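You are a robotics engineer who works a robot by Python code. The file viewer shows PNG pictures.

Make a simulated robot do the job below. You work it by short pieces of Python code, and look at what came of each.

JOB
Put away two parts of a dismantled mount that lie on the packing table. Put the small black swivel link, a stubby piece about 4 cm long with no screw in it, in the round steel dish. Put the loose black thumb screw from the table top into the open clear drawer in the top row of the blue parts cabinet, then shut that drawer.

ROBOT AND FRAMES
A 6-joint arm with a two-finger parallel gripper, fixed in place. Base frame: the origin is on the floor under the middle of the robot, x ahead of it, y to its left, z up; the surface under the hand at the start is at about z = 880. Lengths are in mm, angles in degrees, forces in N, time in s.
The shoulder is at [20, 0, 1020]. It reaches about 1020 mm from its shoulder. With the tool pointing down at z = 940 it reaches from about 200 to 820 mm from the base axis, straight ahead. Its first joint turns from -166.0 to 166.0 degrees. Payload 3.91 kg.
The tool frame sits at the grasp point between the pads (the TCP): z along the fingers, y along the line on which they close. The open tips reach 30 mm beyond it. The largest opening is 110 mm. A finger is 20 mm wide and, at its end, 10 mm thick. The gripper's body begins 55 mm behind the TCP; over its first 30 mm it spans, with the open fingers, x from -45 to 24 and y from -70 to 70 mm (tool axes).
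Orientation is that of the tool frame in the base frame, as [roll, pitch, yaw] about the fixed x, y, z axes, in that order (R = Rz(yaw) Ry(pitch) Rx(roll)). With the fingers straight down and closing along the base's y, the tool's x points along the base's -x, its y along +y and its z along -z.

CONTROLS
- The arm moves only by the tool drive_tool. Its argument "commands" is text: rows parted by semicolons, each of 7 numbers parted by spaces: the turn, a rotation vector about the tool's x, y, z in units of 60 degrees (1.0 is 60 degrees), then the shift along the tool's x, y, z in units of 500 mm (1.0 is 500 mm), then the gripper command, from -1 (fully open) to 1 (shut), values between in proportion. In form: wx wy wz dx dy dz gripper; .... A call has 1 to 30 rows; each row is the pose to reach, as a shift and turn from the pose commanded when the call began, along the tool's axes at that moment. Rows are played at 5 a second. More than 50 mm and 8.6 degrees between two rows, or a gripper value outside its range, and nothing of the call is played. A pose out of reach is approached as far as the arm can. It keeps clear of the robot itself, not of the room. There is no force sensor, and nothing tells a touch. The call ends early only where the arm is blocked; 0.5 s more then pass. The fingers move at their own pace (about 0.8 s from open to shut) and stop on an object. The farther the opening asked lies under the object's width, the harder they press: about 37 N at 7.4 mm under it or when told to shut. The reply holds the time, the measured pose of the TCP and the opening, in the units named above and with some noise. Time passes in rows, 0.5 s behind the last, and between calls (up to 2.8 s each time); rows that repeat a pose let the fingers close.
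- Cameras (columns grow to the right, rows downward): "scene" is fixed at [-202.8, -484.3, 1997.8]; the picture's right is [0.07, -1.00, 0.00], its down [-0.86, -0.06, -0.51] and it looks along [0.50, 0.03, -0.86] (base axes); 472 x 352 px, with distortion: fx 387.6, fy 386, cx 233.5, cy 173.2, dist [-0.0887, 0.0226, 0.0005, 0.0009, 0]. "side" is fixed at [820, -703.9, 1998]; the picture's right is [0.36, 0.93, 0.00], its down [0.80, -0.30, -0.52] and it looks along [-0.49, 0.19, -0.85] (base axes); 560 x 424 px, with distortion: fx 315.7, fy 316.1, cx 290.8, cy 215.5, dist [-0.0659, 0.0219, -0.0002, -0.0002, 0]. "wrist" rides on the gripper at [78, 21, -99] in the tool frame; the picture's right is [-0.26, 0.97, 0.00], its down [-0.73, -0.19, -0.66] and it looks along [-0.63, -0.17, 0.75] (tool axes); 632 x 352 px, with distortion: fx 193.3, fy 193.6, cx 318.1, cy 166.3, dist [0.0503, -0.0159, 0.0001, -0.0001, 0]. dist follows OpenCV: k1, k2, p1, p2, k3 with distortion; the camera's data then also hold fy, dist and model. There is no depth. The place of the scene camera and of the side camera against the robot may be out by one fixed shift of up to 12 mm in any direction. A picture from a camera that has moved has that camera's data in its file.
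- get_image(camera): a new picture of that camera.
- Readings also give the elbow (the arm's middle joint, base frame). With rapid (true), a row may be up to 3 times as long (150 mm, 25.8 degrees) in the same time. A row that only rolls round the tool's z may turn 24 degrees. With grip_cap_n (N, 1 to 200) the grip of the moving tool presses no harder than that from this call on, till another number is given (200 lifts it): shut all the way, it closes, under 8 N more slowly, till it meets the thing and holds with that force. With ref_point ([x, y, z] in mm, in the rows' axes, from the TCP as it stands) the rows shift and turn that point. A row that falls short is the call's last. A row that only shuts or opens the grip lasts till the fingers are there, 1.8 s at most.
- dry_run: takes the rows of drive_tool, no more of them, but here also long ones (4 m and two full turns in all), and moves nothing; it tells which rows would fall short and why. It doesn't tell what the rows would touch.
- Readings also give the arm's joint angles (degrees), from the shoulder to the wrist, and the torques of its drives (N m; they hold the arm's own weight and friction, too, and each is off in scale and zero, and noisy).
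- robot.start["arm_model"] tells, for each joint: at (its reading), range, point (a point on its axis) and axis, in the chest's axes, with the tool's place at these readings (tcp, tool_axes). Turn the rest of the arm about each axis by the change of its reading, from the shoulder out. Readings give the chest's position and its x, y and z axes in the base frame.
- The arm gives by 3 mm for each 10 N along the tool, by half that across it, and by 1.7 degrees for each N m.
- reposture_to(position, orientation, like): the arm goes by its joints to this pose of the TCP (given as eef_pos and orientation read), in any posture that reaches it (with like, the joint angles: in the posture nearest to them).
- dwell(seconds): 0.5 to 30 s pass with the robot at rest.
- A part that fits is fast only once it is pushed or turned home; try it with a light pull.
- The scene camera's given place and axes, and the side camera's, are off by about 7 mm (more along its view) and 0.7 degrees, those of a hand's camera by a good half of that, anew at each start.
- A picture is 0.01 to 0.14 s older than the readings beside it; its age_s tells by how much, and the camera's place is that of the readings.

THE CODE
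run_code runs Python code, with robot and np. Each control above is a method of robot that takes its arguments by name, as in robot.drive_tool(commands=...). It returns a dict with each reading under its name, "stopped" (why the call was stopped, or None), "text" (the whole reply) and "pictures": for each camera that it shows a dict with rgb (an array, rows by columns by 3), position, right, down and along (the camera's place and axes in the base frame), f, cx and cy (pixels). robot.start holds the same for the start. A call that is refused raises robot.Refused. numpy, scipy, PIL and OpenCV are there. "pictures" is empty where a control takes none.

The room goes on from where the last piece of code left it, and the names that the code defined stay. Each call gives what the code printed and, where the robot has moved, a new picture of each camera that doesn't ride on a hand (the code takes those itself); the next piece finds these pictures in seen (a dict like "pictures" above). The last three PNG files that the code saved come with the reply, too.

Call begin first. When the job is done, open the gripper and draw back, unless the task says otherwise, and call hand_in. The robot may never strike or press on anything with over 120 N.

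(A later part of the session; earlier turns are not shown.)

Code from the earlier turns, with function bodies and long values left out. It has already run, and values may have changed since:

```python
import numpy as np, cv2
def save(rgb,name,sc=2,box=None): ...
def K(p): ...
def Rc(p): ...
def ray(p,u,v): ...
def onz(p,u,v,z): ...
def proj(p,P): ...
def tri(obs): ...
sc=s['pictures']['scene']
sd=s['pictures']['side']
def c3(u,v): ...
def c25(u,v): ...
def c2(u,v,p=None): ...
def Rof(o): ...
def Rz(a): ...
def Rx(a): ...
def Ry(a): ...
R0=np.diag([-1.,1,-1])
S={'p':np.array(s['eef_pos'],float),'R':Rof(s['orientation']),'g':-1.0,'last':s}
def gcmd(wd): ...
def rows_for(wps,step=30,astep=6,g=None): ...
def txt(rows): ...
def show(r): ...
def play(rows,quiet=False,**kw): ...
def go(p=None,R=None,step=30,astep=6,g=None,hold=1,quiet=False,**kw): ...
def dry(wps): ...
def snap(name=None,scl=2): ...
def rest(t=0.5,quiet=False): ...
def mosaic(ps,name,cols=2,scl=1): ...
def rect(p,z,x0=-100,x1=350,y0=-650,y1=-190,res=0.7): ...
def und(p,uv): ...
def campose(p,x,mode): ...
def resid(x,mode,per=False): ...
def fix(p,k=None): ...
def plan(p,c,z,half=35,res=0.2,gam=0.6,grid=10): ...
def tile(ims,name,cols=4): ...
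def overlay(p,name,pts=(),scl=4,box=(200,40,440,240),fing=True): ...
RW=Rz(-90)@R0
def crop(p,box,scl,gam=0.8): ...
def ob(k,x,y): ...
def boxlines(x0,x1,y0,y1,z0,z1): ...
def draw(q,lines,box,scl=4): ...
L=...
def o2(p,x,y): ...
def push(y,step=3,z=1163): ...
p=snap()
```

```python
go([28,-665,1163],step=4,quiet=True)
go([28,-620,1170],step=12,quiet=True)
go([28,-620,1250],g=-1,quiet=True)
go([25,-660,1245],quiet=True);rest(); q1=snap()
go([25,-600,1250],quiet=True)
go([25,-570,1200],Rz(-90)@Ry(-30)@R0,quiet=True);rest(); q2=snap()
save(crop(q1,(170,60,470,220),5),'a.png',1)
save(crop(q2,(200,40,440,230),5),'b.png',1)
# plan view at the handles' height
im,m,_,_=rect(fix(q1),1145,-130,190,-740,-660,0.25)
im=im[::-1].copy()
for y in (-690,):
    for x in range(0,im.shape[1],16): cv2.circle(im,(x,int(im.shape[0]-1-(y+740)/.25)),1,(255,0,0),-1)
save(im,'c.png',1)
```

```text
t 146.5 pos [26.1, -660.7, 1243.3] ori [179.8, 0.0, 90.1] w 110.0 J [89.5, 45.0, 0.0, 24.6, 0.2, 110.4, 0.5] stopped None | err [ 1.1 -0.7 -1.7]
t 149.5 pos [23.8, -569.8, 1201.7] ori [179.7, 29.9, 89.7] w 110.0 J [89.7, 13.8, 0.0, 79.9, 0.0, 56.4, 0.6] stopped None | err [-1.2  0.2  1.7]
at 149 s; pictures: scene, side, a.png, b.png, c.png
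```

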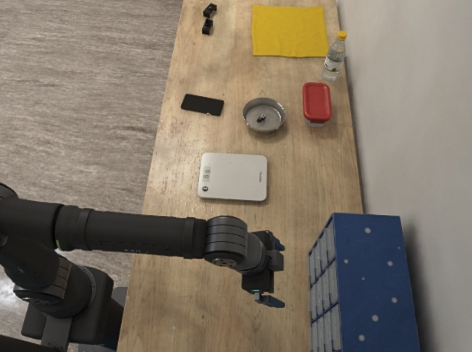

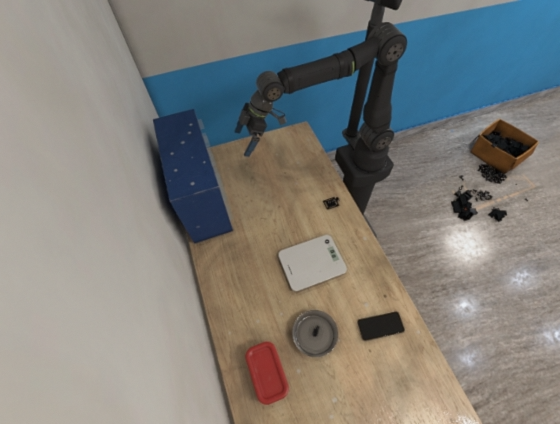

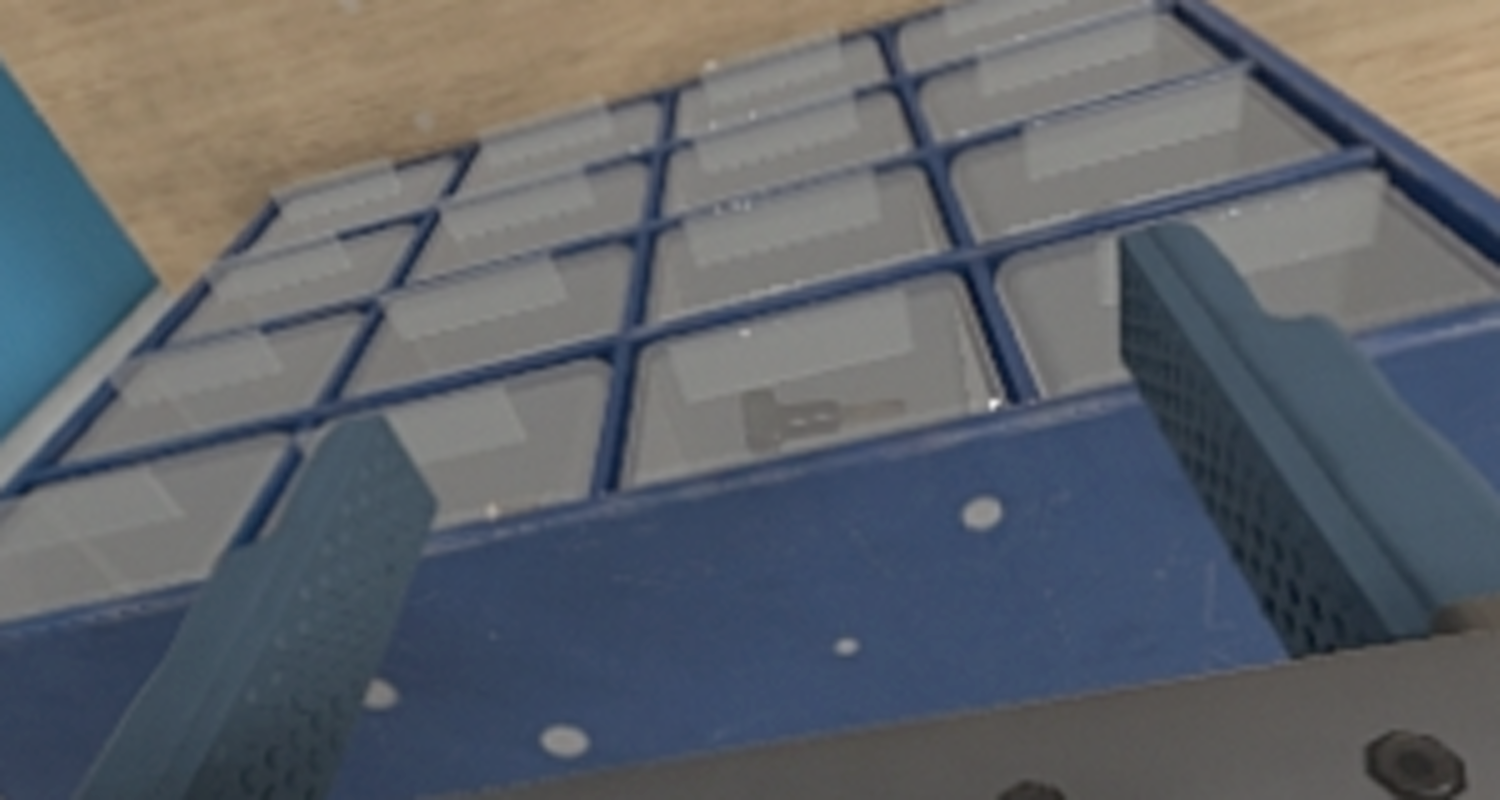

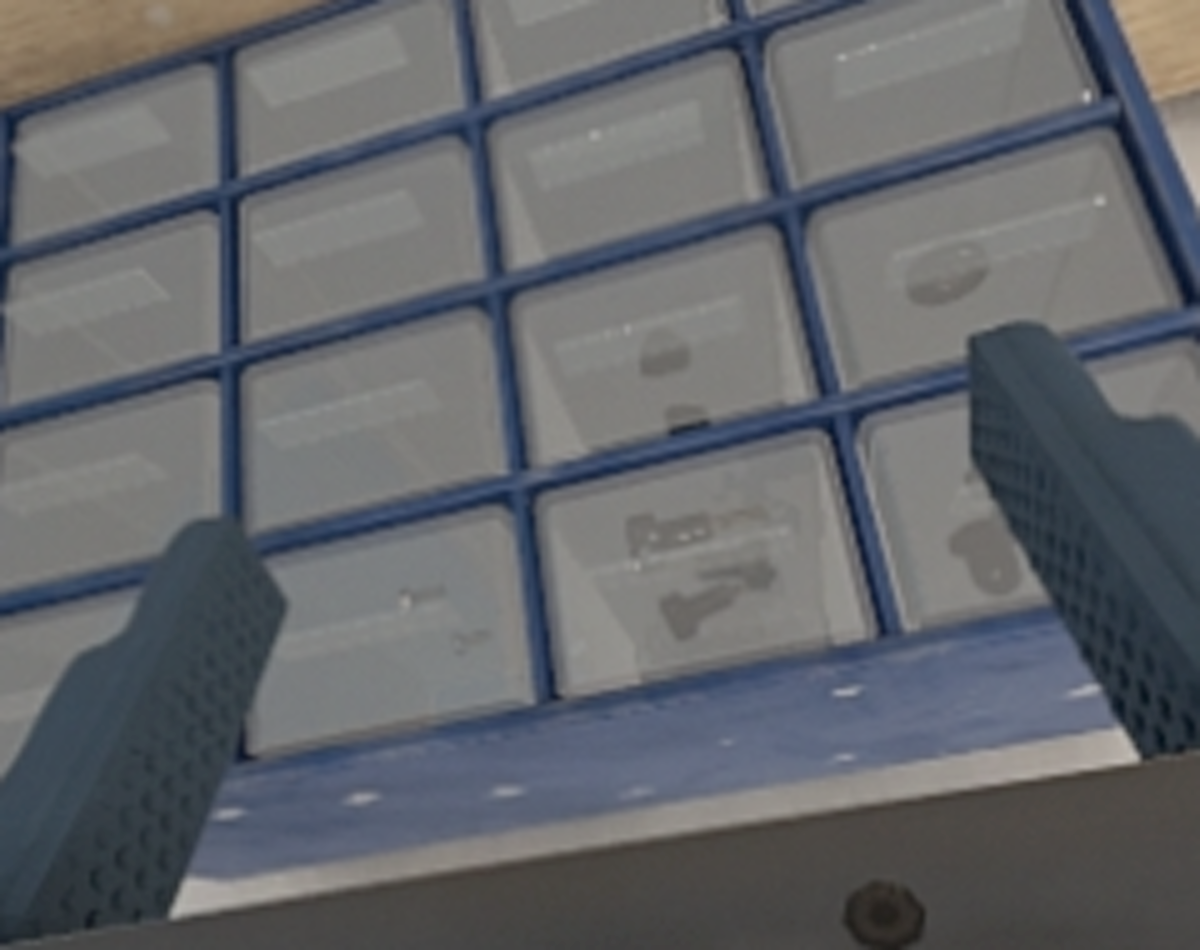

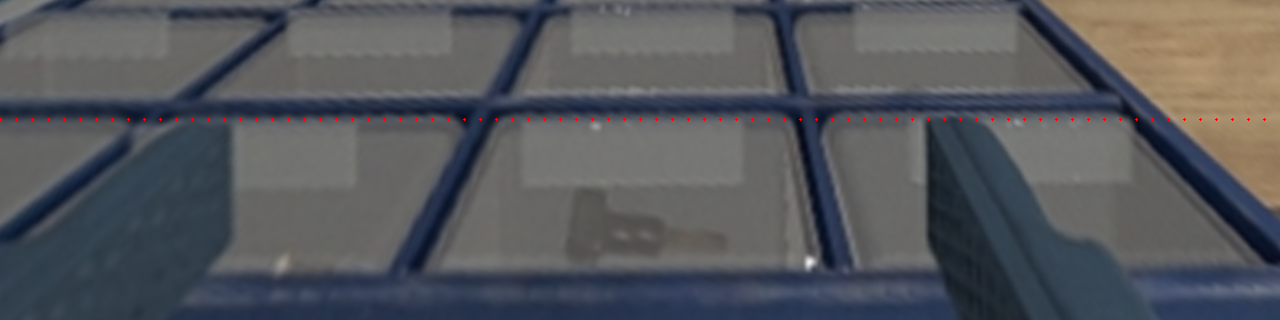

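```python
go([60,-450,1260],RW,quiet=True)
go([226,-290,1358],R0); rest(2)
a=robot.get_image(camera='scene')['pictures']['scene'];b=robot.get_image(camera='side')['pictures']['side']
save(np.hstack([sc['rgb'],a['rgb']]),'a.png',1.8)
save(np.hstack([sd['rgb'][90:,130:430],b['rgb'][90:,130:430]]),'b.png',2.6)
```

```text
t 154.5 pos [226.6, -291.6, 1358.7] ori [179.9, 0.4, 179.8] w 110.0 J [54.8, 0.7, 0.0, 67.1, 0.3, 112.2, -54.5] stopped None | err [ 0.6 -1.6  0.7]
t 156.5 pos [226.5, -291.7, 1358.8] ori [179.9, 0.3, 179.7] w 110.0 J [54.8, 0.7, 0.0, 67.1, 0.2, 112.1, -54.4] stopped None | err [ 0.5 -1.7  0.8]
at 157 s; pictures: scene, side, a.png, b.png
```

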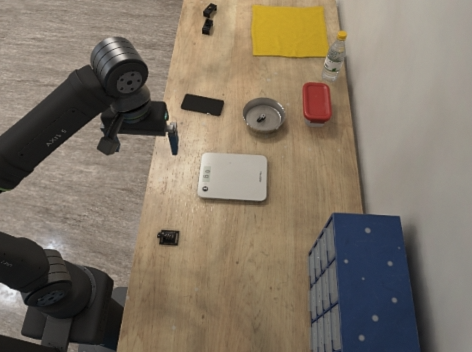

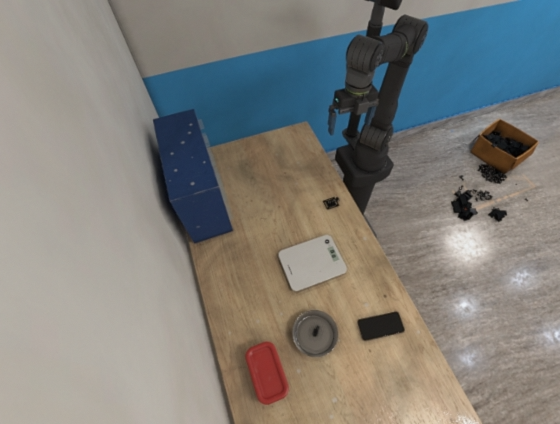

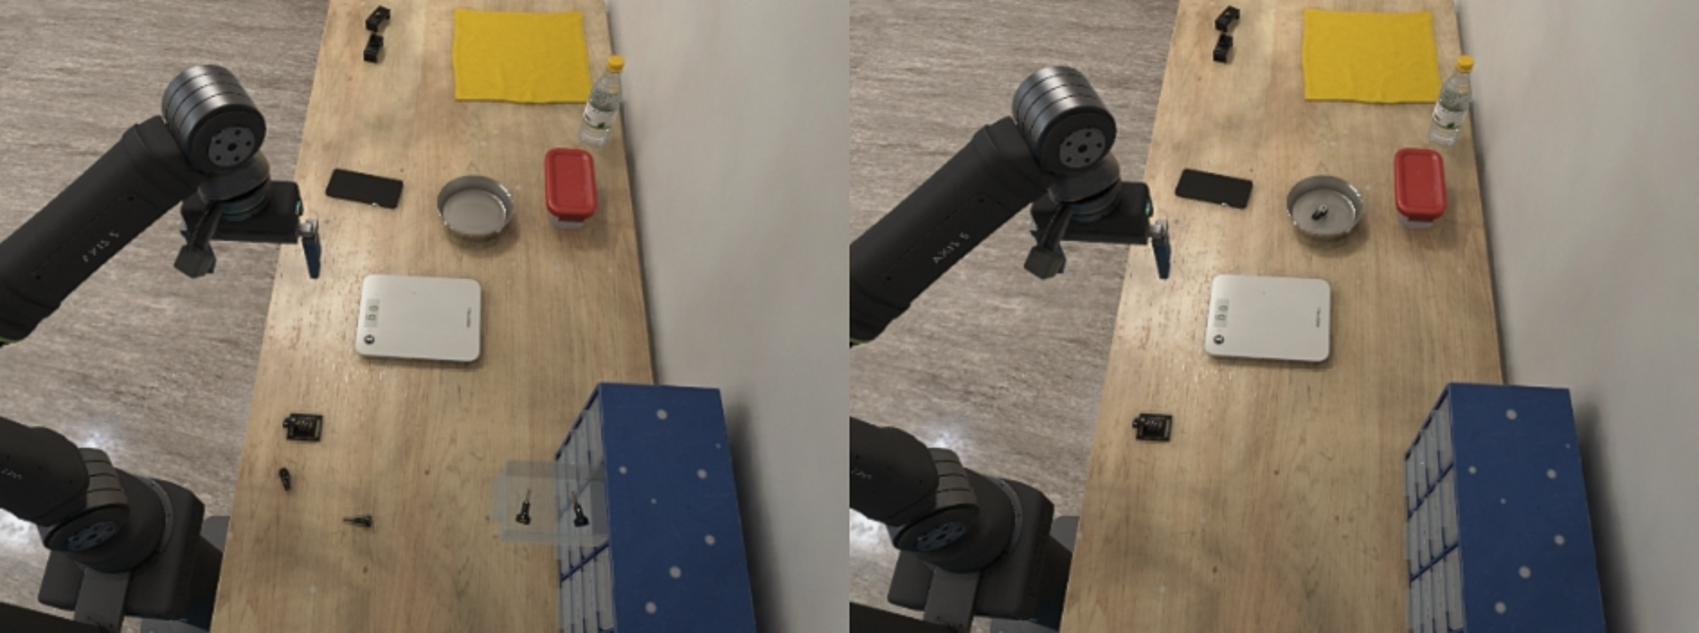

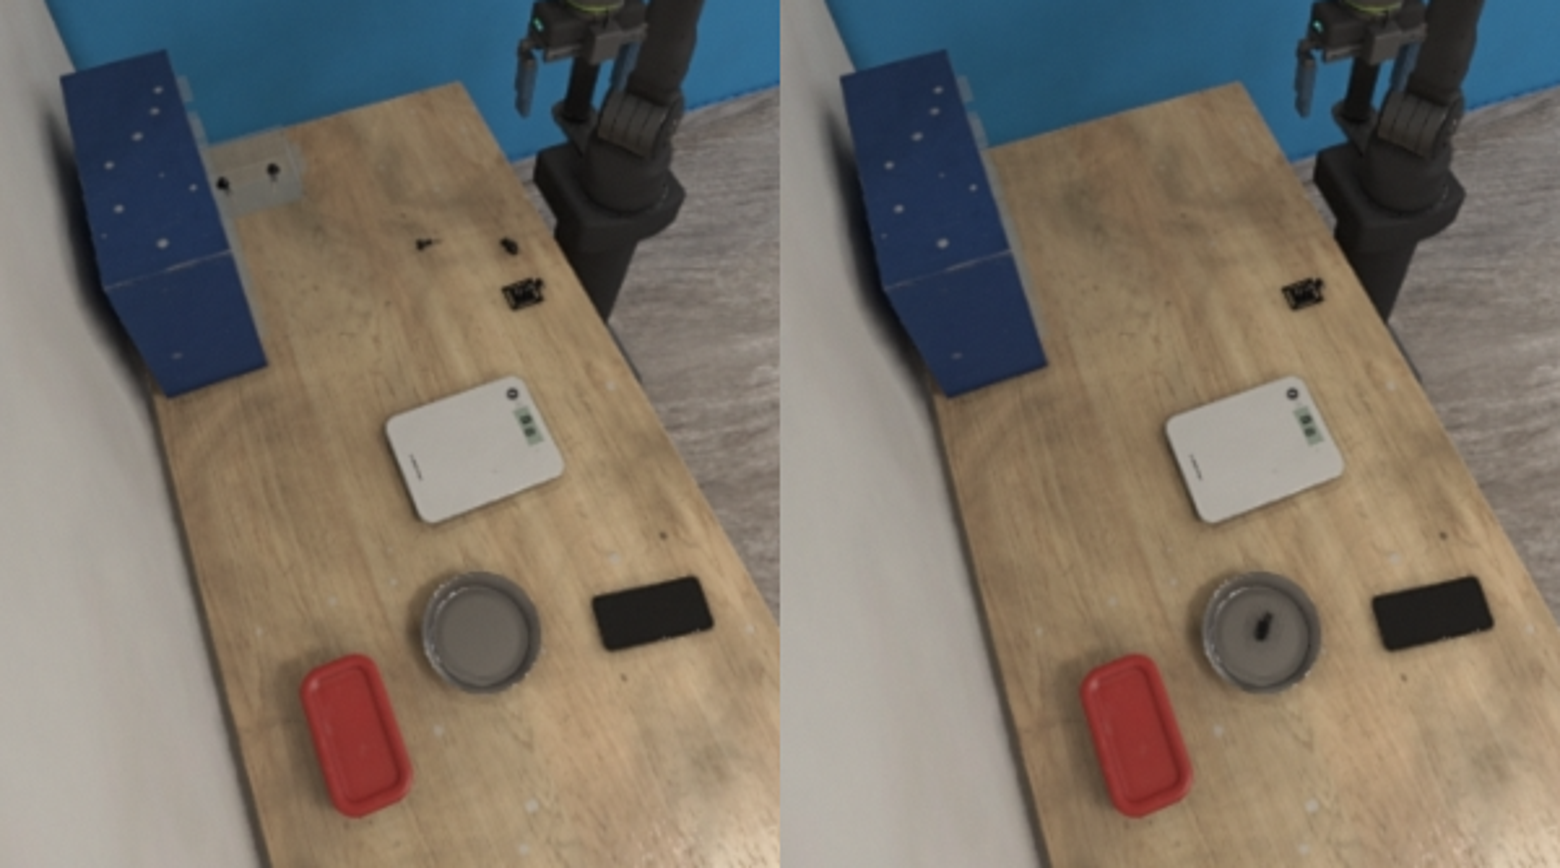

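Request:
hand_in()

```text
Handed in.
```

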